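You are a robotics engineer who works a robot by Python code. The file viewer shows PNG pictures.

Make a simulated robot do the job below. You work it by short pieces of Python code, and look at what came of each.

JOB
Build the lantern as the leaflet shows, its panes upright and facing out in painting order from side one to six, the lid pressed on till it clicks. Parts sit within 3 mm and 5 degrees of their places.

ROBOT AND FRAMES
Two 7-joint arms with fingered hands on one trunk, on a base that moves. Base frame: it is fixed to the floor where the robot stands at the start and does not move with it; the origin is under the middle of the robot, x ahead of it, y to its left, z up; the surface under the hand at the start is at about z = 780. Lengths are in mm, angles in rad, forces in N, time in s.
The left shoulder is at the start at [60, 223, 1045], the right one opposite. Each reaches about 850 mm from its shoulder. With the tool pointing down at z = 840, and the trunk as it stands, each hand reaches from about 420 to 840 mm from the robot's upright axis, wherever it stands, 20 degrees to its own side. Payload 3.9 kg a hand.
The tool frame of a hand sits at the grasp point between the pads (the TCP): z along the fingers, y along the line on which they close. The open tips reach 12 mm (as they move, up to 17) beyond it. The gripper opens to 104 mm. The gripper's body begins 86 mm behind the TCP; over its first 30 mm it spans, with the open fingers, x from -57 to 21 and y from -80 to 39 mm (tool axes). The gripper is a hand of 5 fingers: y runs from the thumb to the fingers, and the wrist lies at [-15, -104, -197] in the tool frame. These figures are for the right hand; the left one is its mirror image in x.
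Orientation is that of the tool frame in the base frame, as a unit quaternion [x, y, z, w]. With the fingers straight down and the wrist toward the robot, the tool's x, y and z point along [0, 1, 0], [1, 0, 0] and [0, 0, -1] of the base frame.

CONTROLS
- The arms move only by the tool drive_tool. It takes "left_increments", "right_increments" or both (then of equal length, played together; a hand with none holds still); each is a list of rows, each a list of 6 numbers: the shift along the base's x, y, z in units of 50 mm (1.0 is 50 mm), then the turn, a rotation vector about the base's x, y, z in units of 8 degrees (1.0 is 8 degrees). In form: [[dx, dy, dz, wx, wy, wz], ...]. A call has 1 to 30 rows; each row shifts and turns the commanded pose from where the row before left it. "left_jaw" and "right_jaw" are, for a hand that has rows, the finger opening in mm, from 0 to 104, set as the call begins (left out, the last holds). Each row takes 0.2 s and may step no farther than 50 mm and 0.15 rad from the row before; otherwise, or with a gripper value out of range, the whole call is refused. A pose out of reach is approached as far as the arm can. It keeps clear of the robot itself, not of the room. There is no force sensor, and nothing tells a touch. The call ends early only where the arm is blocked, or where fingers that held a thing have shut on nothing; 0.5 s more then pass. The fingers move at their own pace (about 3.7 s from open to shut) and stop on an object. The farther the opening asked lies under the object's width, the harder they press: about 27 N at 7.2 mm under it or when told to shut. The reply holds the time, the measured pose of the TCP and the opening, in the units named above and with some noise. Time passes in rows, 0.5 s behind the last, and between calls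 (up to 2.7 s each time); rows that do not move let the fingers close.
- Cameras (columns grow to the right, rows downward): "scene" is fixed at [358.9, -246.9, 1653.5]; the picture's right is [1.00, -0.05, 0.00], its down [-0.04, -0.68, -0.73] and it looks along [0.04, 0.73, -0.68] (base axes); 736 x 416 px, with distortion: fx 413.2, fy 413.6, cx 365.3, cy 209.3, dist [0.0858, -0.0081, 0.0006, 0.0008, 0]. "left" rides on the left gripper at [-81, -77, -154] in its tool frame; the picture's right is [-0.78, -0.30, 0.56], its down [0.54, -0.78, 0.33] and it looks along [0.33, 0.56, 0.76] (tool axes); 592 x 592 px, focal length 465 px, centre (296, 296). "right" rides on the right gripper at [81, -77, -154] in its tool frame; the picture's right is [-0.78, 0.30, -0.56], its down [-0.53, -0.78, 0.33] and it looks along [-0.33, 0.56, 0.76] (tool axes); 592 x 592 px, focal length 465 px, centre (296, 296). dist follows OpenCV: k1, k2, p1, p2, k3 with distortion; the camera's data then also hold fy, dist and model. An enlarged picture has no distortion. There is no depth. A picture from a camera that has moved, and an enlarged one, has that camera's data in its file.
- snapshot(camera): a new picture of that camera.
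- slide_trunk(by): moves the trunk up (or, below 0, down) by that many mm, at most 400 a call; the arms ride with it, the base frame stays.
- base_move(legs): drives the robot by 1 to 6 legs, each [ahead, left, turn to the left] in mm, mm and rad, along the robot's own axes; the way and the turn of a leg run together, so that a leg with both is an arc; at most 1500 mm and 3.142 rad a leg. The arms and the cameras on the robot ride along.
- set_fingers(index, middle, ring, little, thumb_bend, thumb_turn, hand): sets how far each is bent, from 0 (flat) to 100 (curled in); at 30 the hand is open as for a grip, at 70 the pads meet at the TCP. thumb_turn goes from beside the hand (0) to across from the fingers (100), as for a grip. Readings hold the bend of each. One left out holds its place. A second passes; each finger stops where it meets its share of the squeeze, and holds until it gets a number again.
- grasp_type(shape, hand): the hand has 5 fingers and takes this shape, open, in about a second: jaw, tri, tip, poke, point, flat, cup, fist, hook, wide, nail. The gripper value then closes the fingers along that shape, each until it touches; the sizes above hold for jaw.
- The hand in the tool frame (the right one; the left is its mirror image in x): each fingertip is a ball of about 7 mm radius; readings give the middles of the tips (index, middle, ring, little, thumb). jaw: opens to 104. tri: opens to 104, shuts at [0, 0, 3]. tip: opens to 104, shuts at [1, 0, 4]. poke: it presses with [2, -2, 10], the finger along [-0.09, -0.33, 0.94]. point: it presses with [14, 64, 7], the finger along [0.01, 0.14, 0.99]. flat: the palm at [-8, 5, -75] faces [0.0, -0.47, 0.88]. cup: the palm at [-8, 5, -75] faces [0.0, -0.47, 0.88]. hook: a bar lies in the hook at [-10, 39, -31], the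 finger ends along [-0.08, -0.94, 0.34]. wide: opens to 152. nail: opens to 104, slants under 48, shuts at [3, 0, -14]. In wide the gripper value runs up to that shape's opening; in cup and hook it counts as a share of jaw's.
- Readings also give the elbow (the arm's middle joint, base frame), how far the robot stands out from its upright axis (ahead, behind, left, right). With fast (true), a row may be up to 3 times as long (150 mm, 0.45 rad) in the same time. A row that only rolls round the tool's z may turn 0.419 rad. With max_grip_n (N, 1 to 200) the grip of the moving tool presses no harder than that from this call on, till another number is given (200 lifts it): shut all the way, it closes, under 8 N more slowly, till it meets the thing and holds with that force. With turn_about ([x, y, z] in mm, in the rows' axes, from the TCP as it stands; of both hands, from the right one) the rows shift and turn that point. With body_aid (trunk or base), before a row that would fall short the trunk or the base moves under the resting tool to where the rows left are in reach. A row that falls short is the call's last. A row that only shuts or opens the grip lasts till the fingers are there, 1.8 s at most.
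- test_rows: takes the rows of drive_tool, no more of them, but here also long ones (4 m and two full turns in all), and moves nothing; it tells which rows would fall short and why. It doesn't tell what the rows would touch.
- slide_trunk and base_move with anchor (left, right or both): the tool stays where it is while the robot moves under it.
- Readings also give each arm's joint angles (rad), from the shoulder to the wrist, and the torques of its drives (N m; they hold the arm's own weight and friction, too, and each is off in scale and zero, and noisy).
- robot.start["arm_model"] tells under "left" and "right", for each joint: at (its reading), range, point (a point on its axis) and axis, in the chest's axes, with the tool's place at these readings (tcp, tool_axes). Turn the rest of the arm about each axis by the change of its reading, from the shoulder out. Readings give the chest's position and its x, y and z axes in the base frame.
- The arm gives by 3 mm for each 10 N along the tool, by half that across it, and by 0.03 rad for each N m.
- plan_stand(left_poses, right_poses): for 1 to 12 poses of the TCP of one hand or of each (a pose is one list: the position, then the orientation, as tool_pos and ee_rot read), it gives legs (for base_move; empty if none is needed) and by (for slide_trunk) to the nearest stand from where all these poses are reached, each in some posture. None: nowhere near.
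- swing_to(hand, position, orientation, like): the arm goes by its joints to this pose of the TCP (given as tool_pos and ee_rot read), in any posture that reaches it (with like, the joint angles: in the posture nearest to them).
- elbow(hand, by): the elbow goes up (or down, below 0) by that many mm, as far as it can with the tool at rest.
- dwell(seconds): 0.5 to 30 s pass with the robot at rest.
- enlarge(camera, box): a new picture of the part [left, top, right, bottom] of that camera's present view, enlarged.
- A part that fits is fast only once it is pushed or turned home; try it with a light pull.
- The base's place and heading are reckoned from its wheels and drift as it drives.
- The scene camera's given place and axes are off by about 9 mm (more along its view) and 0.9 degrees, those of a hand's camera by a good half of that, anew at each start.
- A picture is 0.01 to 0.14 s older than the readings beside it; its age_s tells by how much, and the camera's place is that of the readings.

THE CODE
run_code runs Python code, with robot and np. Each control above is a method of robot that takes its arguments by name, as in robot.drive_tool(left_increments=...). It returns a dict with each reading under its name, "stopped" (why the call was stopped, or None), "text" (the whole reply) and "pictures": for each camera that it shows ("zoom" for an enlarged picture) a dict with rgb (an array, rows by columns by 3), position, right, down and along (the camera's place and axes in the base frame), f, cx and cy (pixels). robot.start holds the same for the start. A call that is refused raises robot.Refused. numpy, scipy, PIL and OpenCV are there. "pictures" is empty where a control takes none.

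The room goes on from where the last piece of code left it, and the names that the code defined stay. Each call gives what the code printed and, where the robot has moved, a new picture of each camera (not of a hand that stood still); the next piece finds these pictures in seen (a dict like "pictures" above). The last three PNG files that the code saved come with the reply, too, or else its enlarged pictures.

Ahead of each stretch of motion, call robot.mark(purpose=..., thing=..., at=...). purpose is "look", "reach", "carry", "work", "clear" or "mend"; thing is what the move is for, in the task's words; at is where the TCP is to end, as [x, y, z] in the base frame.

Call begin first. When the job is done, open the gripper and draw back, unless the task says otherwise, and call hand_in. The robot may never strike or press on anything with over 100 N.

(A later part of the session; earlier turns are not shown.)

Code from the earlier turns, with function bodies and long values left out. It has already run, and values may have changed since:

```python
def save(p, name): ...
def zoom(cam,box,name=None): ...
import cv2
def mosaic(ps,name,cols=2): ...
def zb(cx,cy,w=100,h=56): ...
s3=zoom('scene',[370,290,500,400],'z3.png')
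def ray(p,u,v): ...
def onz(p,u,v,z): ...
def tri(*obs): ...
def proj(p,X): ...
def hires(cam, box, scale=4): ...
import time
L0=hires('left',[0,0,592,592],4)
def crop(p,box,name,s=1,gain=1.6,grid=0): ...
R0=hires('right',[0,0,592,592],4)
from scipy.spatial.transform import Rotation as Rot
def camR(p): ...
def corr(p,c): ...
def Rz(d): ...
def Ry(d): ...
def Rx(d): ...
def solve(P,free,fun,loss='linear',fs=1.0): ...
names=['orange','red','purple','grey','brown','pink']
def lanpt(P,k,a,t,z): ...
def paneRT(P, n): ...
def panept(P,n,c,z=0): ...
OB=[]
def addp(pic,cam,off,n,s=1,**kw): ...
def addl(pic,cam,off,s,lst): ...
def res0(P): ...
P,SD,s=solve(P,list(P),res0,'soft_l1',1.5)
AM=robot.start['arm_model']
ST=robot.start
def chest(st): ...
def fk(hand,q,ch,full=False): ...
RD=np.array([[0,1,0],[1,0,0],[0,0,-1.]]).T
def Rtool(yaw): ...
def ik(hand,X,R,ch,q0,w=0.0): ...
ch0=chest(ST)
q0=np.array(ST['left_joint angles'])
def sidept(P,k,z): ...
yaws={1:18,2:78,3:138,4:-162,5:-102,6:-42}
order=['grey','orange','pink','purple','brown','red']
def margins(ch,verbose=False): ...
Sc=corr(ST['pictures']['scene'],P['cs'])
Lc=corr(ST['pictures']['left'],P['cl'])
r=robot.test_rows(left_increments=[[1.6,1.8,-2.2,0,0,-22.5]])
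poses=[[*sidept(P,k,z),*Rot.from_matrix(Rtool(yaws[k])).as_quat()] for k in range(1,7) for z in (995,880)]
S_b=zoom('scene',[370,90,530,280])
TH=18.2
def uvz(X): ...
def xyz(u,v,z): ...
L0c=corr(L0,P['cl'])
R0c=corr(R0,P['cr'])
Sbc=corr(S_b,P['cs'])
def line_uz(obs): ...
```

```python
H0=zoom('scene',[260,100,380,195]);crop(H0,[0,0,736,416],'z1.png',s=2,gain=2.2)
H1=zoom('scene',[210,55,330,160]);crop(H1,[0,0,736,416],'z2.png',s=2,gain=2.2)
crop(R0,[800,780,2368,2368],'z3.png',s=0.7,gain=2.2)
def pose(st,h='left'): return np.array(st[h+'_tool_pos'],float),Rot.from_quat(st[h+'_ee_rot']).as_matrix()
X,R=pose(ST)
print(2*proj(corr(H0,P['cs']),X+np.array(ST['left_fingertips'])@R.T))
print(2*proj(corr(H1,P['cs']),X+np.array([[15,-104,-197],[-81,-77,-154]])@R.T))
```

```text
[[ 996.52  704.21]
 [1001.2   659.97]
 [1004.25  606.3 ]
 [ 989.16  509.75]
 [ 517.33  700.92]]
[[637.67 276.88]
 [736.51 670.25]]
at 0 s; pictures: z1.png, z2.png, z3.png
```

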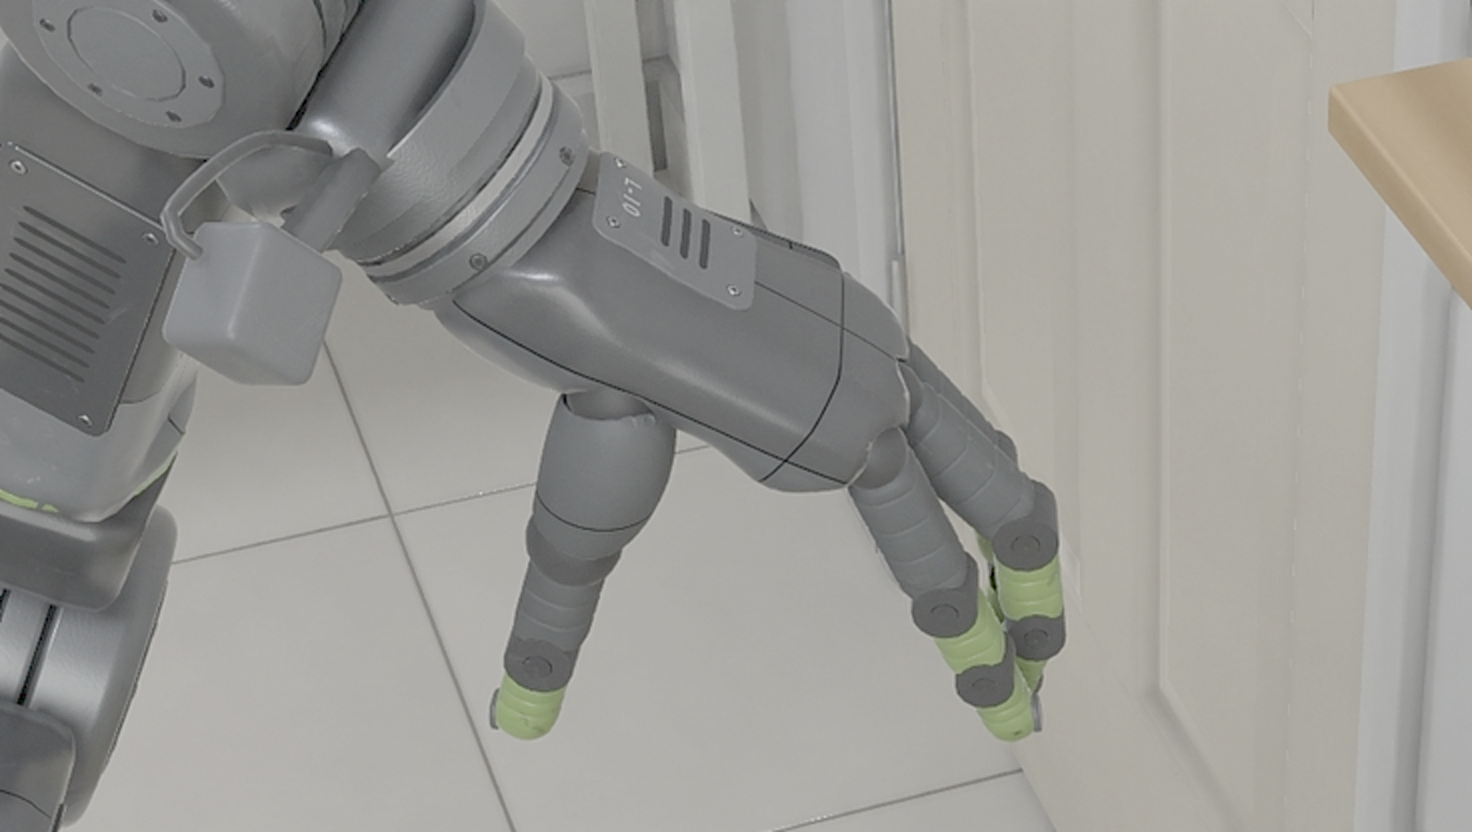

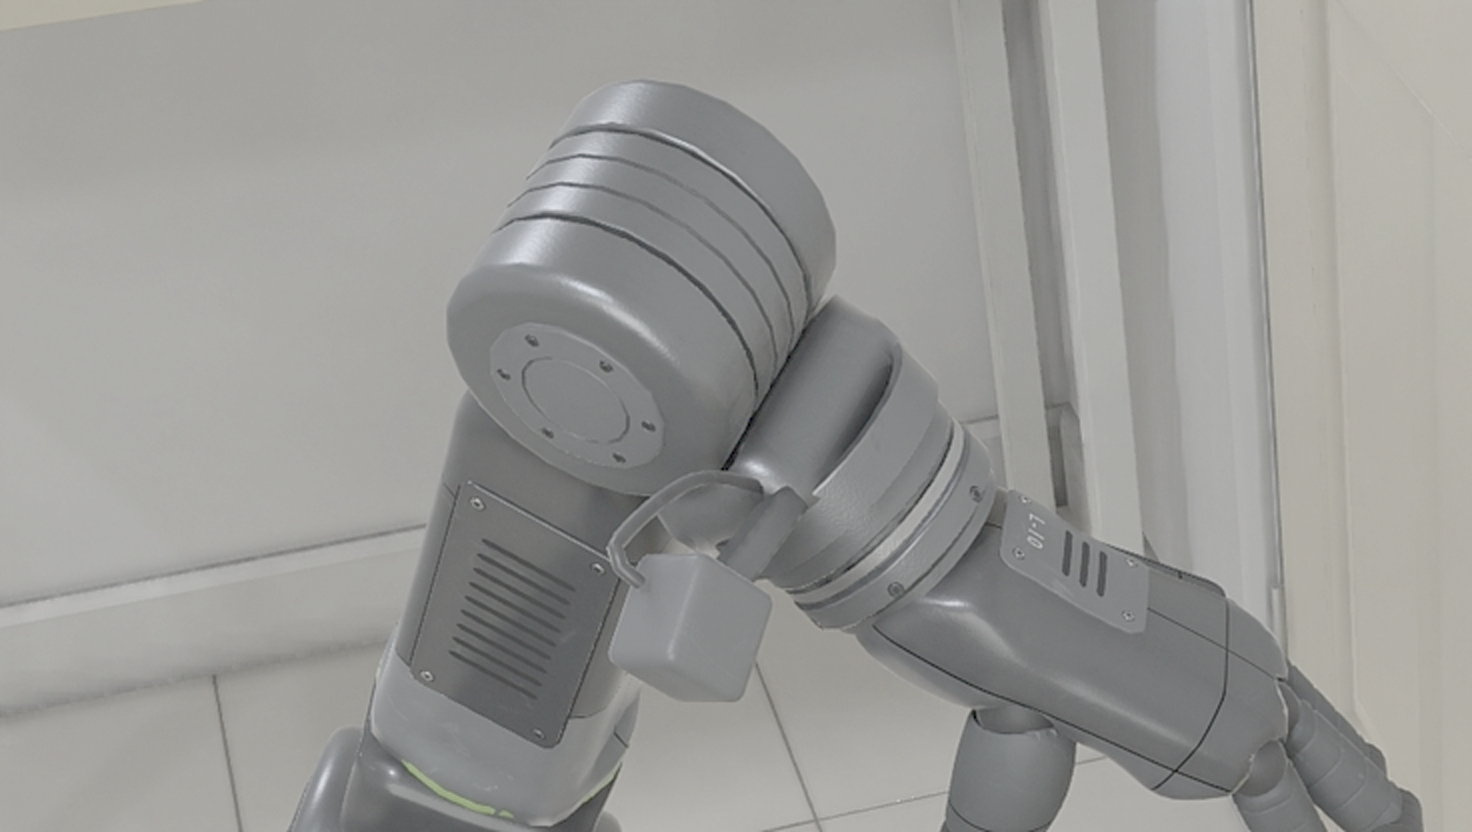

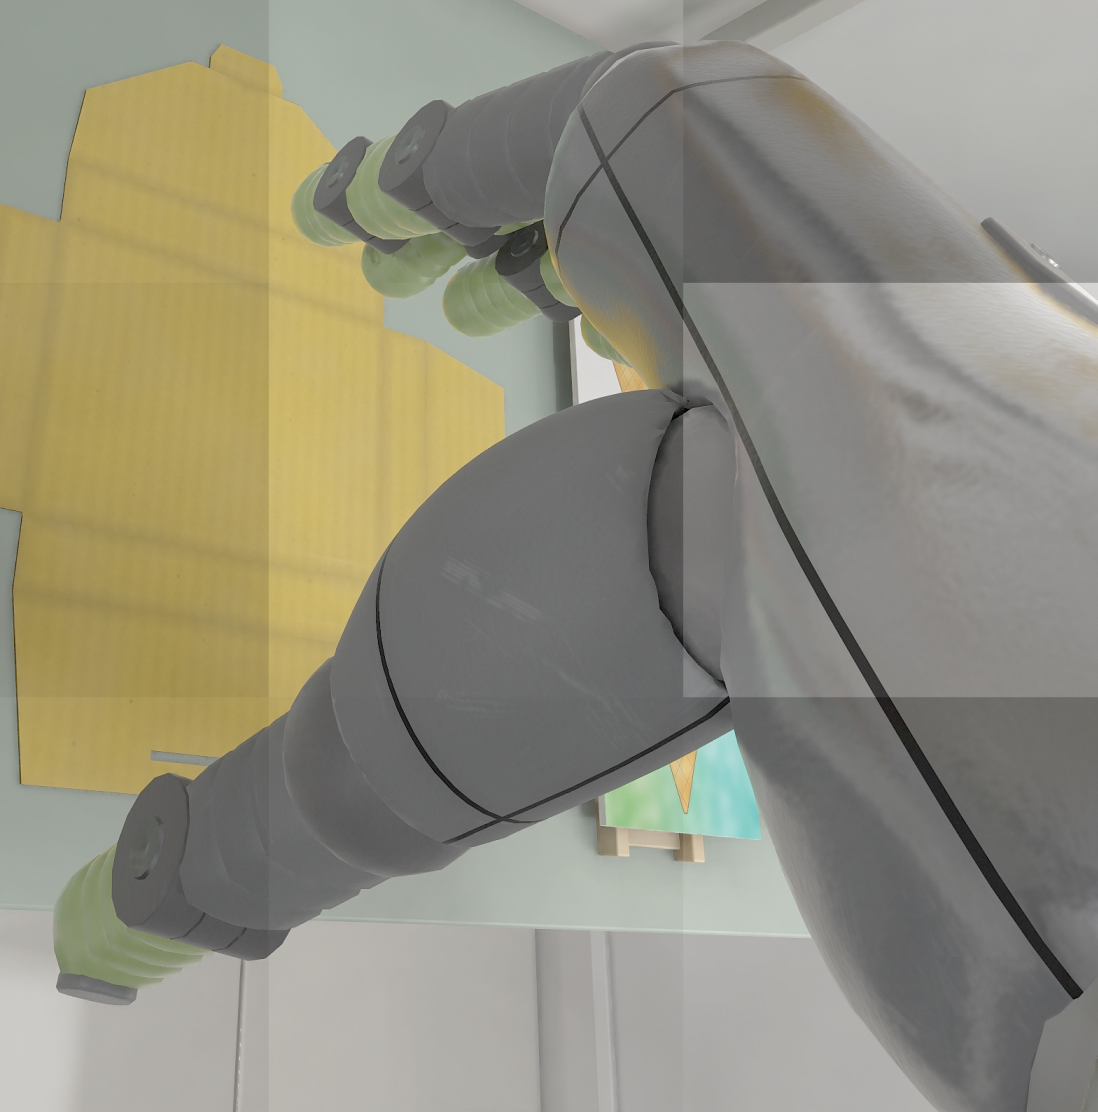

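```python
H0c=corr(H0,P['cs'])
def totool(Xw,st=ST): 
    X,R=pose(st);return (np.array(Xw)-X)@R
for n,a_,b_ in [('iDIP',(1096,1007),(982,685)),('iPIP',(980,958),(938,613)),('tIP',(1382,2075),(537,665)),('itip',(1108,1063),(1006,712))]:
    Xw,e=tri((L0c,*a_),(H0c,b_[0]/2,b_[1]/2));print(n,totool(Xw),e)
def onx(p,u,v,x,st=ST):
    o,d=ray(p,u,v);X,R=pose(st);o=(o-X)@R;d=d@R;return o+d*(x-o[0])/d[0]
for n,b_,x in [('iMCP',(875,450),-11),('mPIP',(1026,544),1),('mDIP',(1036,638),3),('mMCP',(912,385),9),('tMCP',(575,540),0),('tCMC',(612,400),0),('ttip',(527,708),0),('itip',(1006,712),-6)]:
    print(n,onx(H0c,(b_[0]-10)/2,(b_[1]-7)/2,x))
print(proj(L0,X+np.array(ST['left_fingertips'])@R.T),proj(L0c,X+np.array(ST['left_fingertips'])@R.T))
im=L0['rgb'].copy()
for pp,col in ((L0,(255,0,0)),(L0c,(0,0,255))):
    for t in X+np.array(ST['left_fingertips'])@R.T:
        d=t-pp['position'];e1=np.cross(d,[0,0,1]);e1/=np.linalg.norm(e1);e2=np.cross(d,e1);e2/=np.linalg.norm(e2)
        an=np.linspace(0,2*np.pi,40)[:,None]
        cv2.polylines(im,[proj(pp,t+7*(np.cos(an)*e1+np.sin(an)*e2)).round().astype(np.int32)],True,col,2)
crop({'rgb':im},[500,850,1700,2368],'z1.png',s=0.8,gain=2)
```

```text
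iDIP [-16.24  54.26 -11.47] [0.4, 0.4]
iPIP [-18.63  44.71 -35.8 ] [0.7, 0.7]
tIP [-11.46 -50.36 -17.82] [0.9, 0.9]
itip [-8.53 59.88  3.34] [0.5, 0.5]
iMCP [-11.    29.51 -78.32]
mPIP [  1.    63.24 -41.66]
mDIP [  3.    65.09 -11.77]
mMCP [  9.    38.06 -81.96]
tMCP [  0.   -42.16 -47.18]
tCMC [  0.   -29.69 -86.18]
ttip [  0.   -59.08   3.01]
itip [-6.   57.27  3.71]
[[1107.34 1068.27]
 [ 995.97 1139.75]
 [ 873.71 1197.51]
 [ 677.66 1232.15]
 [1430.46 2137.81]] [[1102.29 1092.09]
 [ 986.39 1166.29]
 [ 859.15 1226.27]
 [ 653.11 1263.55]
 [1442.41 2242.65]]
at 0 s; pictures: z1.png
```

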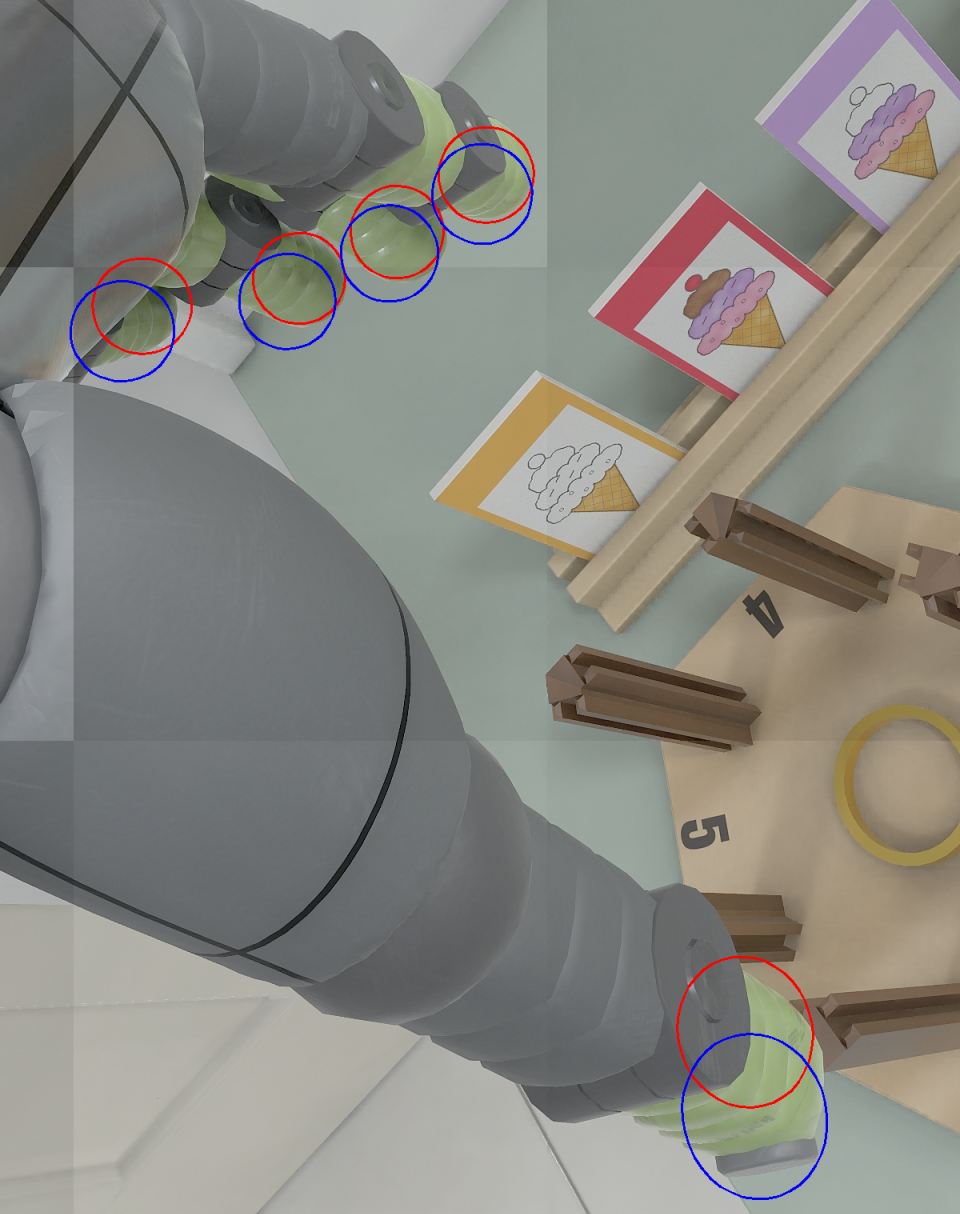

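```python
def tipw(st,h,i):
    X,R=pose(st,h);return X+R@np.array(st[h+'_fingertips'][i])
TIPOB=[(L0,'cl',tipw(ST,'left',i),uv) for i,uv in [(0,(1108,1068)),(1,(1000,1143)),(2,(866,1207)),(3,(668,1243)),(4,(1431,2190))]]
TIPOB+=[(R0,'cr',tipw(ST,'right',i),uv) for i,uv in [(0,(1273,1071)),(1,(1374,1147)),(2,(1490,1204)),(4,(974,2087))]]
TIPOB+=[(H0,'cs',tipw(ST,'left',i),uv) for i,uv in [(0,(503,356)),(4,(263.5,354))]]
def res1(P):
    r=list(res0(P)[:-1])
    for i,o_ in enumerate(OB):
        if 'Rb' in o_[4]: r[2*i]*=0.2;r[2*i+1]*=0.2
    for pic,cam,Xw,uv in TIPOB:
        c=corr(pic,P[cam]);r+=list((proj(c,Xw)[0]-uv)*((Xw-c['position'])@c['along'])/c['f']/0.7)
    return np.array(r)
P,SD,s=solve(P,list(P),res1,'soft_l1',1.5)
for k in P: print(k,np.round(P[k],2),np.round(SD[k],2))
print(res1(P)[-22:])
LO,HI=np.array(AM['left']['range']).T
def ik2(X,R,ch,q,hand='left',it=40):
    q=q.copy()
    for _ in range(it):
        x,r,pts,axs=fk(hand,q,ch,True)
        E=R@r.T;w=0.5*np.array([E[2,1]-E[1,2],E[0,2]-E[2,0],E[1,0]-E[0,1]])
        e=np.r_[(X-x)/250,w]
        J=np.r_[np.cross(axs,x-pts).T/250,axs.T]
        Jp=J.T@np.linalg.inv(J@J.T+1e-4*np.eye(6))
        g=np.exp(-(q-LO)/0.25)-np.exp(-(HI-q)/0.25)
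        dq=Jp@e+0.25*(np.eye(7)-Jp@J)@np.clip(g,-2,2)
        q+=dq*min(1,0.3/max(np.abs(dq).max(),1e-9))
    x,r=fk(hand,q,ch)
    return q,np.linalg.norm(X-x),np.min(np.minimum(q-LO,HI-q))
def RT(yaw,pitch=0,roll=0):
    # yaw in table axes; pitch>0 brings the wrist over the TCP; roll>0 leans the wrist to the camera side
    return Rz(TH+yaw)@Rx(roll)@Ry(pitch)@RD
print(Rz(-TH)@RT(0,15)@[15,-104,-197],Rz(-TH)@RT(0,0,15)@[15,-104,-197])
YT={1:0,2:60,3:120,4:-180,5:-120,6:-60}
def margins2(ch,pit):
    out=[]
    qh,_,_=ik2(np.array([400,400,1000]),RT(0),ch,np.array([0.3,1.0,0.3,1.8,1.5,-1.2,0.5]))
    for k in range(1,7):
        pk=np.array([*P[order[k-1]][:2],875])
        q,e,m=ik2(pk,RT(0,pit[k-1]),ch,qh,it=20);ms=[m if e<3 else -1]
        for f in np.linspace(0,1,7):
            q,e,m=ik2((1-f)*(pk+[0,0,120])+f*sidept(P,k,990),RT(f*YT[k],pit[k-1]),ch,q,it=10)
        ms.append(m if e<3 else -1)
        q,e,m=ik2(sidept(P,k,880),RT(YT[k],pit[k-1]),ch,q,it=15);ms.append(m if e<3 else -1)
        out.append(round(min(ms),2))
    return np.array(out)
def chat(x,y,h,dz): return (np.array([x,y,dz])+Rz(h)@ch0[0],Rz(h)@ch0[1])
t0=time.time()
for b in [(0,0,0),(-75,75,-15),(-100,0,0),(-80,150,18),(-150,150,0)]:
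    for dz in (0,100,200):
        print(b,dz,margins2(chat(*b,dz),[0]*6),margins2(chat(*b,dz),[15]*6))
print(time.time()-t0)
```

```text
cl [ 1.2  -0.12  6.73  0.21 -0.44 -0.14] [0.59 0.57 0.84 0.11 0.11 0.11]
cr [-0.99  0.92 -6.71  0.03  0.1  -0.47] [0.59 1.04 1.06 0.24 0.11 0.15]
cs [ -2.64  -6.18 -13.86  -0.59  -0.42  -0.26] [2.86 1.94 3.4  0.12 0.18 0.12]
lan [321.22 509.75 794.28 198.35] [0.88 1.17 2.46 0.15]
ao2 61.17 0.31
ao1 58.36 0.31
ai2 53.17 0.29
ai1 50.57 0.27
g 23.05 0.13
Rb 97.71 0.76
H 100.46 1.02
W 53.45 0.24
T 3.66 0.11
zt 885.13 1.8
orange [452.34 563.79 198.33  -2.65] [1.22 1.31 0.32 0.33]
red [477.2  488.97 198.7   -2.1 ] [1.25 1.   0.34 0.92]
purple [502.07 414.05 197.95  -1.48] [1.33 0.74 0.36 0.96]
grey [526.74 339.25 198.41  -2.94] [1.43 0.57 0.36 0.54]
brown [551.57 264.37 198.67  -2.14] [1.56 0.57 0.34 0.36]
pink [567.39 186.63 198.22   3.15] [1.63 0.65 0.25 0.27]
[ 0.17  0.68 -0.91  0.44  0.52 -0.39 -0.28 -0.49  0.93  0.31  0.26  0.17 -0.56 -0.86  0.97 -0.06 -0.65  0.23  0.18  0.05  0.18  0.07]
[-49.47  15.   217.2 ] [-104.    -36.5   194.17]
(0, 0, 0) 0 [ 0.14 -0.26  0.07 -0.09 -0.05  0.49] [-0.   -0.15  0.03  0.08 -0.03 -0.02]
(0, 0, 0) 100 [ 0.14 -0.07  0.01  0.07  0.09  0.29] [ 0.23  0.22 -0.01  0.21  0.07  0.21]
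(0, 0, 0) 200 [ 0.15  0.09 -0.   -0.02  0.22  0.42] [0.28 0.22 0.08 0.12 0.48 0.57]
(-75, 75, -15) 0 [ 0.01 -0.43  0.12 -0.05 -0.24  0.14] [-0.02 -0.34  0.11  0.12 -0.24  0.01]
(-75, 75, -15) 100 [ 0.01 -0.19  0.03  0.1  -0.02  0.3 ] [ 0.17 -0.07  0.05 -0.12  0.02  0.21]
(-75, 75, -15) 200 [ 0.03  0.02 -0.05 -0.03  0.04  0.45] [ 0.16  0.14 -0.1   0.36  0.05  0.4 ]
(-100, 0, 0) 0 [ 0.33 -0.07 -0.06 -0.39 -0.17  0.41] [ 0.23 -0.01  0.01 -0.08 -0.01  0.2 ]
(-100, 0, 0) 100 [ 0.33 -0.    0.05 -0.15 -0.03  0.53] [0.51 0.13 0.13 0.05 0.13 0.55]
(-100, 0, 0) 200 [ 0.34  0.13  0.15 -1.    0.08  0.35] [0.51 0.33 0.21 0.1  0.28 0.8 ]
(-80, 150, 18) 0 [ 0.14  0.26  0.06 -0.23  0.12  0.59] [ 0.35  0.3  -1.28  0.05  0.22  0.49]
(-80, 150, 18) 100 [ 0.15  0.31  0.02 -0.04  0.25  0.59] [ 0.35  0.37 -1.29  0.18  0.23  0.65]
(-80, 150, 18) 200 [ 0.16  0.26 -0.01  0.06  0.31  0.6 ] [ 0.34  0.37 -1.    0.28  0.12  0.64]
(-150, 150, 0) 0 [ 0.15  0.14 -0.01 -0.25  0.08  0.6 ] [ 0.3   0.18 -1.    0.02  0.16  0.39]
(-150, 150, 0) 100 [ 0.15  0.19 -0.   -0.06  0.22  0.61] [ 0.35  0.25 -1.29  0.14  0.3   0.61]
(-150, 150, 0) 200 [ 0.16  0.16 -0.01  0.04  0.34  0.61] [ 0.35  0.27 -1.29  0.24  0.44  0.65]
4.281108379364014
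at 0 s; pictures: none, as the robot has not moved
```

```python
TH=18.35
def longrows(X,R,wps):
    rows=[]
    for X2,R2 in wps:
        rows.append([*((X2-X)/50),*(np.degrees(Rot.from_matrix(R2@R.T).as_rotvec())/8)]);X,R=X2,R2
    return [[float(x) for x in r] for r in rows]
X0,R0_=pose(ST)
for dz in (0,100,180):
  D=np.array([0,0,dz])
  for k,pit in ((2,0),(3,0),(3,15),(4,15),(5,0)):
    pk=np.array([*P[order[k-1]][:2],875])
    wps=[(np.array([435,165,900])-D,RT(0)),(np.array([321,510,950])-D,RT(0)),(np.array([321,510,830])-D,RT(0)),(sidept(P,1,990)-D,RT(0)),(sidept(P,1,880)-D,RT(0)),(pk-D,RT(0,pit)),((pk+[0,0,120]+sidept(P,k,995))/2-D,RT(YT[k]/2,pit)),(sidept(P,k,995)-D,RT(YT[k],pit)),(sidept(P,k,880)-D,RT(YT[k],pit))]
    r=robot.test_rows(left_increments=longrows(X0,R0_,wps));print(dz,k,pit,r['text'].split('\n')[0][:400])
```

```text
0 2 0 left hand would fall short: row 8, 9 (row 8: joint 1, 6 at its end (1 is at the shoulder); short by 54.0 mm and 0.314 rad; another posture of the arm reaches the last pose; with body_aid the robot looks for a place from which the rows are in reach)
0 3 0 every row is in reach
0 3 15 every row is in reach
0 4 15 every row is in reach
0 5 0 every row is in reach
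100 2 0 left hand would fall short: row 1, 8 (row 1: joint 4 at its end (1 is at the shoulder); short by 192.0 mm and 0.14 rad; another posture of the arm reaches the last pose; with body_aid the robot looks for a place from which the rows are in reach)
100 3 0 left hand would fall short: row 1 (row 1: joint 4 at its end (1 is at the shoulder); short by 192.0 mm and 0.14 rad; another posture of the arm reaches the last pose; with body_aid the robot looks for a place from which the rows are in reach)
100 3 15 left hand would fall short: row 1 (row 1: joint 4 at its end (1 is at the shoulder); short by 192.0 mm and 0.14 rad; another posture of the arm reaches the last pose; with body_aid the robot looks for a place from which the rows are in reach)
100 4 15 left hand would fall short: row 1 (row 1: joint 4 at its end (1 is at the shoulder); short by 192.0 mm and 0.14 rad; another posture of the arm reaches the last pose; with body_aid the robot looks for a place from which the rows are in reach)
100 5 0 left hand would fall short: row 1 (row 1: joint 4 at its end (1 is at the shoulder); short by 192.0 mm and 0.14 rad; another posture of the arm reaches the last pose; with body_aid the robot looks for a place from which the rows are in reach)
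180 2 0 left hand would fall short: row 1 (row 1: joint 4 at its end (1 is at the shoulder); short by 284.0 mm and 0.175 rad; another posture of the arm reaches the last pose; with body_aid the robot looks for a place from which the rows are in reach)
180 3 0 left hand would fall short: row 1 (row 1: joint 4 at its end (1 is at the shoulder); short by 284.0 mm and 0.175 rad; another posture of the arm reaches the last pose; with body_aid the robot looks for a place from which the rows are in reach)
180 3 15 left hand would fall short: row 1 (row 1: joint 4 at its end (1 is at the shoulder); short by 284.0 mm and 0.175 rad; another posture of the arm reaches the last pose; with body_aid the robot looks for a place from which the rows are in reach)
180 4 15 left hand would fall short: row 1 (row 1: joint 4 at its end (1 is at the shoulder); short by 284.0 mm and 0.175 rad; another posture of the arm reaches the last pose; with body_aid the robot looks for a place from which the rows are in reach)
180 5 0 left hand would fall short: row 1 (row 1: joint 4 at its end (1 is at the shoulder); short by 284.0 mm and 0.175 rad; another posture of the arm reaches the last pose; with body_aid the robot looks for a place from which the rows are in reach)
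at 0 s; pictures: scene
```

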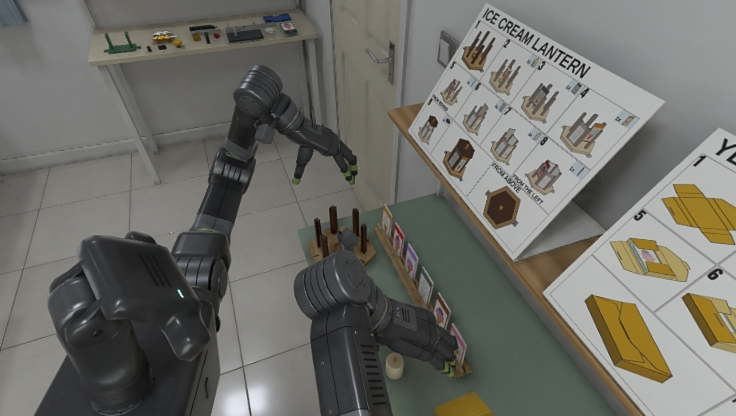

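```python
XR0,RR0=pose(ST,'right');PARK=np.array([380,-260,1040.])
for dz in (0,60,120,180):
  D=np.array([0,0,dz])
  for k,pit in ((2,0),(2,15),(3,15),(4,15),(5,0)):
    pk=np.array([*P[order[k-1]][:2],875])
    wps=[(np.array([350,350,1000])-D,RT(-10)),(np.array([435,165,815])-D,RT(0)),(np.array([321,510,950])-D,RT(0)),(np.array([321,510,830])-D,RT(0)),(sidept(P,1,990)-D,RT(0)),(sidept(P,1,880)-D,RT(0)),(pk-D,RT(0,pit)),((pk+[0,0,120]+sidept(P,k,995))/2-D,RT(YT[k]/2,pit)),(sidept(P,k,995)-D,RT(YT[k],pit)),(sidept(P,k,880)-D,RT(YT[k],pit))]
    r=robot.test_rows(left_increments=longrows(X0,R0_,wps),right_increments=longrows(XR0,RR0,[(PARK,RR0)]*len(wps)));print(dz,k,pit,r['text'].split('\n')[0][:200])
```

```text
0 2 0 left hand would fall short: row 9, 10 (row 9: joint 1, 6 at its end (1 is at the shoulder); short by 55.0 mm and 0.314 rad; another posture of the arm reaches the last pose; with body_aid the robot lo
0 2 15 left hand would fall short: row 9 (row 9: joint 6 at its end (1 is at the shoulder); short by 64.0 mm and 0.367 rad; another posture of the arm reaches the last pose; with body_aid the robot looks for
0 3 15 every row is in reach
0 4 15 every row is in reach
0 5 0 every row is in reach
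60 2 0 left hand would fall short: row 2, 9, 10 (row 2: joint 4 at its end (1 is at the shoulder); short by 252.0 mm and 0.157 rad; another posture of the arm reaches the last pose; with body_aid the robot l
60 2 15 left hand would fall short: row 2 (row 2: joint 4 at its end (1 is at the shoulder); short by 252.0 mm and 0.157 rad; another posture of the arm reaches the last pose; with body_aid the robot looks fo
60 3 15 left hand would fall short: row 2 (row 2: joint 4 at its end (1 is at the shoulder); short by 252.0 mm and 0.157 rad; another posture of the arm reaches the last pose; with body_aid the robot looks fo
60 4 15 left hand would fall short: row 2 (row 2: joint 4 at its end (1 is at the shoulder); short by 252.0 mm and 0.157 rad; another posture of the arm reaches the last pose; with body_aid the robot looks fo
60 5 0 left hand would fall short: row 2 (row 2: joint 4 at its end (1 is at the shoulder); short by 252.0 mm and 0.157 rad; another posture of the arm reaches the last pose; with body_aid the robot looks fo
120 2 0 left hand would fall short: row 1, 2, 3 (row 1: joint 4 at its end (1 is at the shoulder); short by 32.0 mm and 0.017 rad; another posture of the arm reaches the last pose; with body_aid the robot loo
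120 2 15 left hand would fall short: row 1, 2, 3 (row 1: joint 4 at its end (1 is at the shoulder); short by 32.0 mm and 0.017 rad; another posture of the arm reaches the last pose; with body_aid the robot loo
120 3 15 left hand would fall short: row 1, 2, 3 (row 1: joint 4 at its end (1 is at the shoulder); short by 32.0 mm and 0.017 rad; another posture of the arm reaches the last pose; with body_aid the robot loo
120 4 15 left hand would fall short: row 1, 2, 3 (row 1: joint 4 at its end (1 is at the shoulder); short by 32.0 mm and 0.017 rad; another posture of the arm reaches the last pose; with body_aid the robot loo
120 5 0 left hand would fall short: row 1, 2, 3 (row 1: joint 4 at its end (1 is at the shoulder); short by 32.0 mm and 0.017 rad; another posture of the arm reaches the last pose; with body_aid the robot loo
180 2 0 left hand would fall short: row 1, 2 (row 1: joint 4 at its end (1 is at the shoulder); short by 76.0 mm and 0.035 rad; another posture of the arm reaches the last pose; with body_aid the robot looks 
180 2 15 left hand would fall short: row 1, 2 (row 1: joint 4 at its end (1 is at the shoulder); short by 76.0 mm and 0.035 rad; another posture of the arm reaches the last pose; with body_aid the robot looks 
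180 3 15 left hand would fall short: row 1, 2 (row 1: joint 4 at its end (1 is at the shoulder); short by 76.0 mm and 0.035 rad; another posture of the arm reaches the last pose; with body_aid the robot looks 
180 4 15 left hand would fall short: row 1, 2 (row 1: joint 4 at its end (1 is at the shoulder); short by 76.0 mm and 0.035 rad; another posture of the arm reaches the last pose; with body_aid the robot looks 
180 5 0 left hand would fall short: row 1, 2 (row 1: joint 4 at its end (1 is at the shoulder); short by 76.0 mm and 0.035 rad; another posture of the arm reaches the last pose; with body_aid the robot looks
at 0 s; pictures: scene
```

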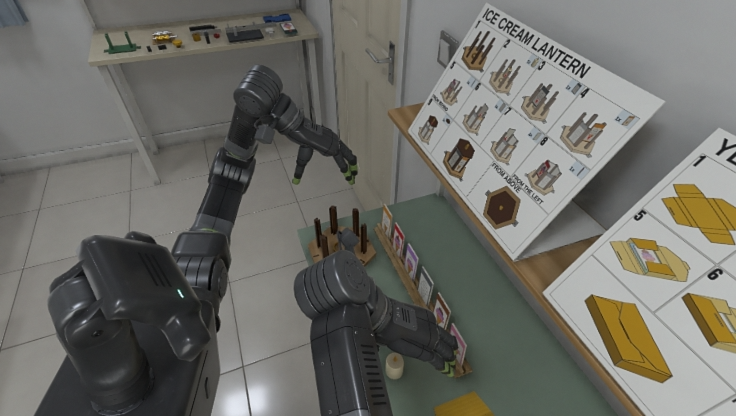

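```python
def margins3(ch,pit):
    m=list(margins2(ch,pit))
    q=np.array([0.3,1.0,0.3,1.8,1.5,-1.2,0.5]);ms=[]
    for X in ([435,165,815],[400,270,860],[375,300,820],[360,390,930],[321,510,830]):
        q,e,mm=ik2(np.array(X,float),RT(0),ch,q,it=20);ms.append(mm)
    return np.array(m+[round(min(ms),2)])
out=[]
t0=time.time()
for x in (-60,-120,-180):
  for y in (0,60,120):
    for h in (-15,0,15):
      for dz in (0,100,190):
        m=margins3(chat(x,y,h,dz),[0,0,15,15,0,0]);out.append((m.min(),x,y,h,dz,m))
out.sort(key=lambda o:-o[0])
for o_ in out[:22]: print(o_)
print(time.time()-t0)
```

```text
(np.float64(0.1), -60, 0, 0, 190, array([0.25, 0.13, 0.14, 0.13, 0.1 , 0.35, 0.29]))
(np.float64(0.1), -180, 60, -15, 190, array([0.29, 0.1 , 0.14, 0.11, 0.12, 0.39, 0.44]))
(np.float64(0.09), -60, 0, 15, 190, array([0.36, 0.15, 0.21, 0.09, 0.1 , 0.83, 0.47]))
(np.float64(0.07), -60, 0, -15, 190, array([0.13, 0.07, 0.14, 0.16, 0.29, 0.37, 0.18]))
(np.float64(0.07), -120, 60, 0, 190, array([0.23, 0.07, 0.07, 0.18, 0.18, 0.57, 0.4 ]))
(np.float64(0.06), -60, 60, 15, 100, array([0.21, 0.21, 0.06, 0.14, 0.12, 0.76, 0.32]))
(np.float64(0.05), -60, 60, 15, 190, array([0.21, 0.16, 0.05, 0.23, 0.22, 0.77, 0.4 ]))
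(np.float64(0.04), -120, 60, 0, 100, array([0.23, 0.04, 0.08, 0.09, 0.07, 0.7 , 0.33]))
(np.float64(0.02), -60, 120, 15, 0, array([0.08, 0.21, 0.02, 0.06, 0.09, 0.57, 0.23]))
(np.float64(0.0), -60, 0, 15, 100, array([0.36, 0.15, 0.23, 0.1 , 0.  , 0.65, 0.37]))
(np.float64(-0.01), -60, 60, 15, 0, array([ 0.2 ,  0.18,  0.13,  0.01, -0.01,  0.53,  0.25]))
(np.float64(-0.01), -120, 120, 0, 0, array([ 0.1 ,  0.09, -0.01,  0.01,  0.04,  0.56,  0.22]))
(np.float64(-0.02), -180, 120, -15, 190, array([ 0.16, -0.  , -0.02,  0.14,  0.29,  0.51,  0.39]))
(np.float64(-0.03), -120, 0, -15, 190, array([ 0.27,  0.11, -0.03,  0.1 ,  0.13,  0.42,  0.34]))
(np.float64(-0.04), -60, 0, 0, 100, array([ 0.24, -0.04,  0.07,  0.02, -0.03,  0.53,  0.22]))
(np.float64(-0.04), -60, 60, 0, 190, array([ 0.08,  0.01, -0.04,  0.16,  0.24,  0.49,  0.21]))
(np.float64(-0.05), -60, 60, -15, 190, array([ 0.04, -0.  , -0.05,  0.36,  0.1 ,  0.41,  0.07]))
(np.float64(-0.05), -120, 0, 0, 100, array([ 0.38,  0.02,  0.15,  0.06, -0.05,  0.56,  0.39]))
(np.float64(-0.06), -60, 120, 15, 100, array([ 0.09,  0.26, -0.06,  0.18,  0.23,  0.58,  0.29]))
(np.float64(-0.06), -120, 0, -15, 100, array([ 0.32, -0.06,  0.12,  0.1 ,  0.02,  0.28,  0.28]))
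(np.float64(-0.06), -120, 60, 0, 0, array([ 0.22,  0.03,  0.06, -0.04, -0.06,  0.49,  0.24]))
(np.float64(-0.07), -60, 60, 0, 100, array([ 0.08, -0.07, -0.02,  0.05,  0.1 ,  0.63,  0.13]))
13.140031099319458
at 0 s; pictures: none, as the robot has not moved
```

```python
def virt(b,wps):
    x,y,h,dz=b;Ri=Rz(-h)
    return [(Ri@(np.array(X,float)-[x,y,dz]),Ri@R) for X,R in wps]
def panepath(k,pit):
    pk=np.array([*P[order[k-1]][:2],875]);up=pk+xyz(-30,0,120)
    return [(pk+[0,0,50],RT(0,pit)),(pk,RT(0,pit)),(up,RT(0,pit)),((up+sidept(P,k,995))/2,RT(YT[k]/2,pit)),(sidept(P,k,995),RT(YT[k],pit)),(sidept(P,k,880),RT(YT[k],pit)),(sidept(P,k,940),RT(YT[k],pit)),(xyz(500,250,960),RT(YT[k]/2,pit)),(xyz(590,150,930),RT(0,pit))]
def tryb(b,pits=(0,0,15,15,0,0)):
    o=[]
    pre=[([360,330,1000],RT(0))]
    seqs=[pre+[([435,165,815],RT(0)),([321,510,950],RT(0)),([321,510,825],RT(0))]+panepath(1,pits[0])]+[pre+panepath(k,pits[k-1]) for k in (2,3,4,5)]
    for sq in seqs:
        w=virt(b,sq)
        r=robot.test_rows(left_increments=longrows(X0,R0_,w),right_increments=longrows(XR0,RR0,[(PARK,RR0)]*len(w)))
        t=r['text'].split('\n')[0]
        o.append('ok' if t.startswith('every') else t.replace('left hand would fall short: ','').replace(' at its end (1 is at the shoulder)','').split('; another')[0][:70])
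    return o
t0=time.time()
for b in [(-60,0,15,190),(-80,30,10,150),(-100,50,10,150),(-100,30,18,150),(-100,60,18,100),(-100,60,18,0),(-120,60,0,150),(-90,0,0,180)]:
    print(b,tryb(b),round(time.time()-t0))
```

```text
(-60, 0, 15, 190) ['row 2, 3, 5, 6, 7, 13 (row 2: joint 1, 2; short by 152.0 mm and 0.0 ra', 'row 10 (row 10: joint 1, 2; short by 38.0 mm and 0.157 rad', 'row 2, 3, 4, 5, 6, 10 (row 2: joint 1, 2; short by 157.0 mm and 0.14 r', 'row 2, 3, 4, 7, 8, 10 (row 2: joint 1, 2; short by 20.0 mm and 0.035 r', 'row 2, 3, 4, 5, 7, 8, 9, 10 (row 2: joint 1, 2; short by 96.0 mm and 0'] 7
(-80, 30, 10, 150) ['row 2, 3, 5, 6, 7 (row 2: joint 1, 2; short by 130.0 mm and 0.0 rad', 'ok', 'row 2, 3, 4, 5, 10 (row 2: joint 1, 2; short by 138.0 mm and 0.122 rad', 'row 3, 10 (row 3: joint 1, 2; short by 18.0 mm and 0.0 rad', 'row 2, 3, 4, 7 (row 2: joint 1, 2; short by 72.0 mm and 0.0 rad'] 12
(-100, 50, 10, 150) ['row 2, 3, 5, 6, 7, 13 (row 2: joint 1, 2; short by 154.0 mm and 0.0 ra', 'row 10 (row 10: joint 1, 2; short by 35.0 mm and 0.122 rad', 'row 2, 3, 4, 5, 6, 10 (row 2: joint 1, 2; short by 164.0 mm and 0.157 ', 'row 2, 3, 4, 10 (row 2: joint 1, 2; short by 11.0 mm and 0.017 rad', 'row 2, 3, 4, 5, 7, 8, 10 (row 2: joint 1, 2; short by 101.0 mm and 0.0'] 20
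(-100, 30, 18, 150) ['row 2, 3, 5, 6, 7, 8, 13 (row 2: joint 1, 2; short by 199.0 mm and 0.0', 'row 10 (row 10: joint 1, 2; short by 123.0 mm and 0.454 rad', 'row 2, 3, 4, 5, 6, 7, 8, 9, 10 (row 2: joint 1, 2; short by 213.0 mm a', 'row 2, 3, 4, 5, 6, 7, 8, 9, 10 (row 2: joint 1, 2; short by 84.0 mm an', 'row 2, 3, 4, 5, 6, 7, 8, 9, 10 (row 2: joint 1, 2; short by 158.0 mm a'] 27
(-100, 60, 18, 100) ['row 2, 3, 5, 6, 7, 8, 13 (row 2: joint 1, 2; short by 214.0 mm and 0.0', 'row 10 (row 10: joint 1, 2; short by 135.0 mm and 0.489 rad', 'row 2, 3, 4, 5, 6, 7, 8, 9, 10 (row 2: joint 1, 2; short by 228.0 mm a', 'row 2, 3, 4, 5, 6, 7, 8, 9, 10 (row 2: joint 1, 2; short by 91.0 mm an', 'row 2, 3, 4, 5, 7, 8, 10 (row 2: joint 1, 2; short by 175.0 mm and 0.0'] 35
(-100, 60, 18, 0) ['row 2, 3, 5, 6, 7, 8, 13 (row 2: joint 2; short by 216.0 mm and 0.0 ra', 'row 10 (row 10: joint 2; short by 136.0 mm and 0.506 rad', 'row 2, 3, 4, 5, 6, 7, 8, 9, 10 (row 2: joint 2; short by 236.0 mm and ', 'row 2, 3, 4, 5, 6, 7, 8, 9, 10 (row 2: joint 2; short by 102.0 mm and ', 'row 2, 3, 4, 5, 6, 10 (row 2: joint 2; short by 181.0 mm and 0.0 rad'] 42
(-120, 60, 0, 150) ['row 2, 3 (row 2: joint 1, 2; short by 99.0 mm and 0.0 rad', 'ok', 'row 2, 3, 4, 5 (row 2: joint 1, 2; short by 102.0 mm and 0.105 rad', 'ok', 'row 2, 3, 4, 10 (row 2: joint 1, 2; short by 31.0 mm and 0.0 rad'] 47
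(-90, 0, 0, 180) ['row 2, 3 (row 2: joint 1, 2; short by 66.0 mm and 0.0 rad', 'ok', 'row 2, 3, 4, 5 (row 2: joint 1, 2; short by 56.0 mm and 0.07 rad', 'ok', 'row 3, 7, 8, 10 (row 3: joint 1, 2; short by 27.0 mm and 0.0 rad'] 51
at 0 s; pictures: scene
```

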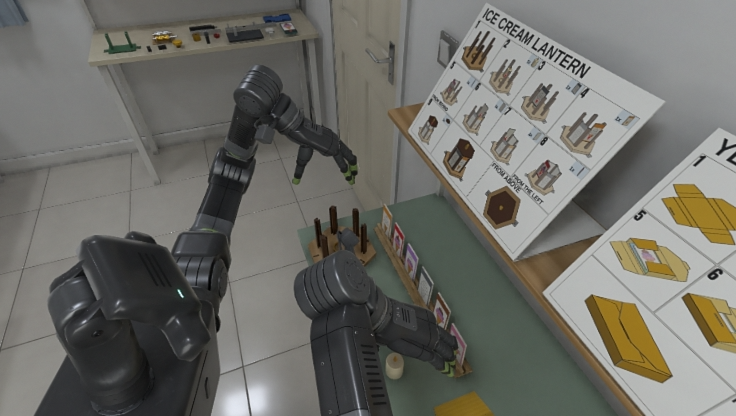

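```python
from scipy.optimize import minimize
HI2=HI.copy();HI2[1]=1.62
def bestq(X,R,ch,q,lo=None,hi=None):
    lo=LO if lo is None else lo;hi=HI2 if hi is None else hi
    def ce(v):
        x,r=fk('left',v[:7],ch);return np.r_[(x-X)/250,Rot.from_matrix(r@R.T).as_rotvec()]
    def cj(v):
        x,r,pts,axs=fk('left',v[:7],ch,True);return np.c_[np.r_[np.cross(axs,x-pts).T/250,axs.T],np.zeros(6)]
    A=np.r_[np.c_[np.eye(7),-np.ones(7)],np.c_[-np.eye(7),-np.ones(7)]];b=np.r_[-lo,hi]
    s=minimize(lambda v:-v[7],np.r_[q,0],jac=lambda v:np.r_[np.zeros(7),-1],constraints=[dict(type='eq',fun=ce,jac=cj),dict(type='ineq',fun=lambda v:A@v+b,jac=lambda v:A)],method='SLSQP',options=dict(maxiter=30,ftol=1e-4))
    ok=np.linalg.norm(ce(s.x))<0.01
    return s.x[:7],(s.x[7] if ok else -9)
seeds={1:[0.8,0.9,-0.3,2,1.2,-1.0,0.7],2:[1.2,0.9,-1,2,1.1,-1.5,2],3:[1.6,0.9,-1.6,1.7,1.4,-1.8,2.8],4:[1.6,1,-1.7,1.3,1.9,-1.8,-2.8],5:[1.2,1.1,-1.2,1.2,2.1,-1.6,-2],6:[0.8,1,-0.4,1.7,2,-1.1,-0.9]}
def keym(b,pits,verbose=False):
    ch=chat(*b);o=[]
    for k in range(1,7):
        ms=[]
        for X,R,sd in ((np.array([*P[order[k-1]][:2],875]),RT(0,pits[k-1]),seeds[1]),(sidept(P,k,992),RT(YT[k],pits[k-1]),seeds[k]),(sidept(P,k,882),RT(YT[k],pits[k-1]),seeds[k])):
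            q,m=bestq(X,R,ch,np.array(sd,float));ms.append(m)
            if verbose: print(k,q,round(m,2),fk('left',q,ch,True)[2][3].round())
        o.append(min(ms))
    ms=[]
    for X in ([435,165,815],[375,300,820],[321,510,830]):
        q,m=bestq(np.array(X,float),RT(0),ch,np.array(seeds[1],float));ms.append(m)
        if verbose: print(X,q,round(m,2),fk('left',q,ch,True)[2][3].round())
    return np.array(o+[min(ms)])
out=[];t0=time.time()
for x in (-40,-100,-160):
  for y in (0,70,140):
    for h in (0,18,35):
      for dz in (0,100,190):
        m=keym((x,y,h,dz),[0,0,15,15,0,0]);out.append((round(float(m.min()),2),x,y,h,dz,m))
out.sort(key=lambda o:-o[0])
for o_ in out[:25]: print(o_)
print(time.time()-t0)
```

```text
(0.15, -40, 70, 18, 0, array([0.16, 0.31, 0.16, 0.15, 0.16, 0.38, 0.33]))
(0.14, -40, 0, 18, 100, array([0.34, 0.37, 0.22, 0.14, 0.16, 0.42, 0.43]))
(0.12, -40, 0, 18, 190, array([0.34, 0.42, 0.22, 0.12, 0.28, 0.51, 0.59]))
(0.12, -100, 0, 0, 190, array([0.33, 0.28, 0.22, 0.12, 0.27, 0.49, 0.56]))
(0.04, -40, 70, 18, 100, array([0.16, 0.36, 0.04, 0.3 , 0.32, 0.46, 0.41]))
(0.03, -40, 70, 18, 190, array([0.17, 0.36, 0.03, 0.35, 0.44, 0.56, 0.56]))
(0.03, -40, 140, 18, 0, array([0.03, 0.31, 0.08, 0.22, 0.28, 0.43, 0.22]))
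(0.03, -160, 70, 0, 100, array([0.32, 0.29, 0.14, 0.19, 0.23, 0.03, 0.59]))
(0.0, -160, 70, 0, 0, array([0.  , 0.22, 0.15, 0.04, 0.03, 0.02, 0.51]))
(-0.06, -40, 0, 18, 0, array([ 0.32,  0.31,  0.21,  0.02, -0.06,  0.35,  0.34]))
(-0.12, -40, 140, 18, 100, array([ 0.04,  0.34, -0.12,  0.36,  0.43,  0.5 ,  0.3 ]))
(-0.12, -100, 0, 0, 100, array([ 0.  ,  0.2 ,  0.22,  0.14,  0.13, -0.12,  0.39]))
(-0.13, -100, 0, 0, 0, array([ 0.27,  0.09,  0.09,  0.02, -0.08, -0.13,  0.3 ]))
(-0.14, -40, 140, 18, 190, array([ 0.04,  0.32, -0.14,  0.46,  0.45,  0.5 ,  0.37]))
(-0.14, -100, 140, 0, 0, array([-0.02,  0.19, -0.01,  0.15,  0.24, -0.14,  0.19]))
(-0.14, -100, 140, 0, 100, array([-0.01,  0.26, -0.13,  0.29,  0.37, -0.14,  0.27]))
(-0.15, -100, 140, 0, 190, array([-0.06,  0.3 , -0.15,  0.42,  0.36, -0.13,  0.44]))
(-0.19, -100, 70, 0, 0, array([-0.19,  0.13,  0.1 ,  0.08,  0.11, -0.16,  0.28]))
(-0.19, -100, 70, 0, 100, array([-0.19,  0.22,  0.04,  0.23,  0.27, -0.15,  0.37]))
(-0.19, -100, 70, 0, 190, array([-0.19,  0.3 ,  0.03,  0.35,  0.39, -0.15,  0.54]))
(-0.3, -40, 0, 0, 0, array([ 0.2 , -0.09,  0.02, -0.  , -0.03, -0.3 ,  0.09]))
(-0.3, -40, 0, 0, 100, array([ 0.21,  0.03,  0.14,  0.15,  0.13, -0.3 ,  0.19]))
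(-0.3, -40, 0, 0, 190, array([ 0.21,  0.07,  0.16,  0.23,  0.22, -0.3 ,  0.37]))
(-0.33, -40, 140, 0, 0, array([-0.22,  0.08, -0.11,  0.14,  0.19, -0.33, -0.1 ]))
(-0.33, -40, 140, 0, 100, array([-0.21,  0.09, -0.23,  0.28,  0.2 , -0.33, -0.  ]))
18.175597667694092
at 0 s; pictures: none, as the robot has not moved
```

```python
for b in [(-30,15,18,160),(0,0,18,160),(0,0,25,160),(-20,0,20,160)]:
    print(b,keym(b,[0,0,15,15,0,0],b==(-20,0,20,160)),keym(b,[15]*6))
print(robot.test_rows(left_increments=[[0,0,-1,0,0,0]]).keys())
for l in (ST['pictures']['scene'],):
    crop(l,[0,150,400,416],'z1.png',s=3)
Sc=corr(ST['pictures']['scene'],P['cs'])
print([onz(Sc,*uv,300) for uv in [(219,375),(214,330),(205,414),(23,414),(68,355)]])
```

```text
(-30, 15, 18, 160) [0.26 0.36 0.17 0.22 0.31 0.48 0.49] [0.41 0.48 0.17 0.22 0.48 0.42 0.49]
(0, 0, 18, 160) [0.24 0.28 0.17 0.23 0.3  0.45 0.4 ] [0.39 0.41 0.17 0.23 0.46 0.39 0.4 ]
(0, 0, 25, 160) [0.31 0.38 0.23 0.16 0.26 0.5  0.49] [0.45 0.51 0.23 0.16 0.47 0.48 0.49]
1 [ 1.48  0.56 -1.6   1.49  0.77 -1.05  1.13] 0.96 [ 167.  472. 1131.]
1 [ 0.25  1.32  0.02  2.21  1.05 -1.26  0.62] 0.3 [-125.  537. 1126.]
1 [ 0.1   1.2  -0.14  2.12  0.78 -1.04  0.63] 0.39 [-135.  520. 1084.]
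2 [ 0.89  0.73 -0.52  1.34  0.77 -1.12  0.2 ] 0.89 [  54.  490. 1029.]
2 [ 2.18  0.95 -2.15  2.13  1.12 -1.62  2.19] 0.38 [  49.  536. 1281.]
2 [ 1.82  0.93 -2.1   2.05  0.86 -1.54  2.3 ] 0.46 [  71.  538. 1211.]
3 [ 1.53  0.07 -1.57  1.02  1.07 -1.23  1.01] 0.47 [ 259.  342. 1134.]
3 [ 2.24  0.69 -2.32  1.57  1.82 -1.54  2.75] 0.25 [ 115.  496. 1317.]
3 [ 1.5   0.8  -1.53  1.51  1.27 -1.79  2.78] 0.22 [ 105.  518. 1147.]
4 [ 1.57  0.6  -1.63  1.24  1.23 -1.07  0.71] 0.94 [ 162.  483. 1154.]
4 [ 1.91  0.74 -1.88  1.12  1.89 -1.81 -2.81] 0.19 [ 125.  510. 1242.]
4 [ 1.51  0.72 -1.49  1.06  1.57 -1.79 -2.83] 0.17 [ 128.  505. 1147.]
5 [ 1.47  0.37 -1.57  1.41  0.72 -1.14  1.21] 0.77 [ 208.  425. 1119.]
5 [ 1.99  0.77 -2.29  0.79  2.59 -1.74 -2.25] 0.27 [ 111.  517. 1253.]
5 [ 1.69  0.73 -2.11  0.65  2.5  -1.64 -2.35] 0.36 [ 127.  511. 1181.]
6 [ 1.    0.73 -0.81  1.46  0.72 -1.12  0.5 ] 0.89 [  72.  492. 1044.]
6 [ 0.69  1.14 -0.18  1.58  1.7  -1.53 -0.9 ] 0.48 [ -62.  538. 1093.]
6 [ 0.48  1.01 -0.14  1.5   1.58 -1.4  -1.06] 0.61 [ -67.  514. 1044.]
[435, 165, 815] [ 1.46  0.31 -1.87  1.78  0.53 -1.31  1.74] 0.69 [ 217.  409. 1110.]
[375, 300, 820] [ 0.93  0.76 -1.24  2.03  0.35 -1.32  1.21] 0.49 [  52.  490. 1028.]
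[321, 510, 830] [ 0.32  0.94 -0.28  1.86  0.69 -1.06  0.43] 0.65 [ -86.  492. 1013.]
(-20, 0, 20, 160) [0.3  0.38 0.22 0.17 0.27 0.48 0.49] [0.42 0.5  0.22 0.17 0.46 0.43 0.49]
dict_keys(['stopped', 'text', 'every row is in reach', 'left fingertips at the last pose, as now bent (base frame)', 'pictures'])
[array([-105.52,  407.18,  300.  ]), array([-160.45,  574.22,  300.  ]), array([-120.52,  287.87,  300.  ]), array([-661.83,  331.43,  300.  ]), array([-623.77,  513.56,  300.  ])]
at 0 s; pictures: scene, z1.png
```

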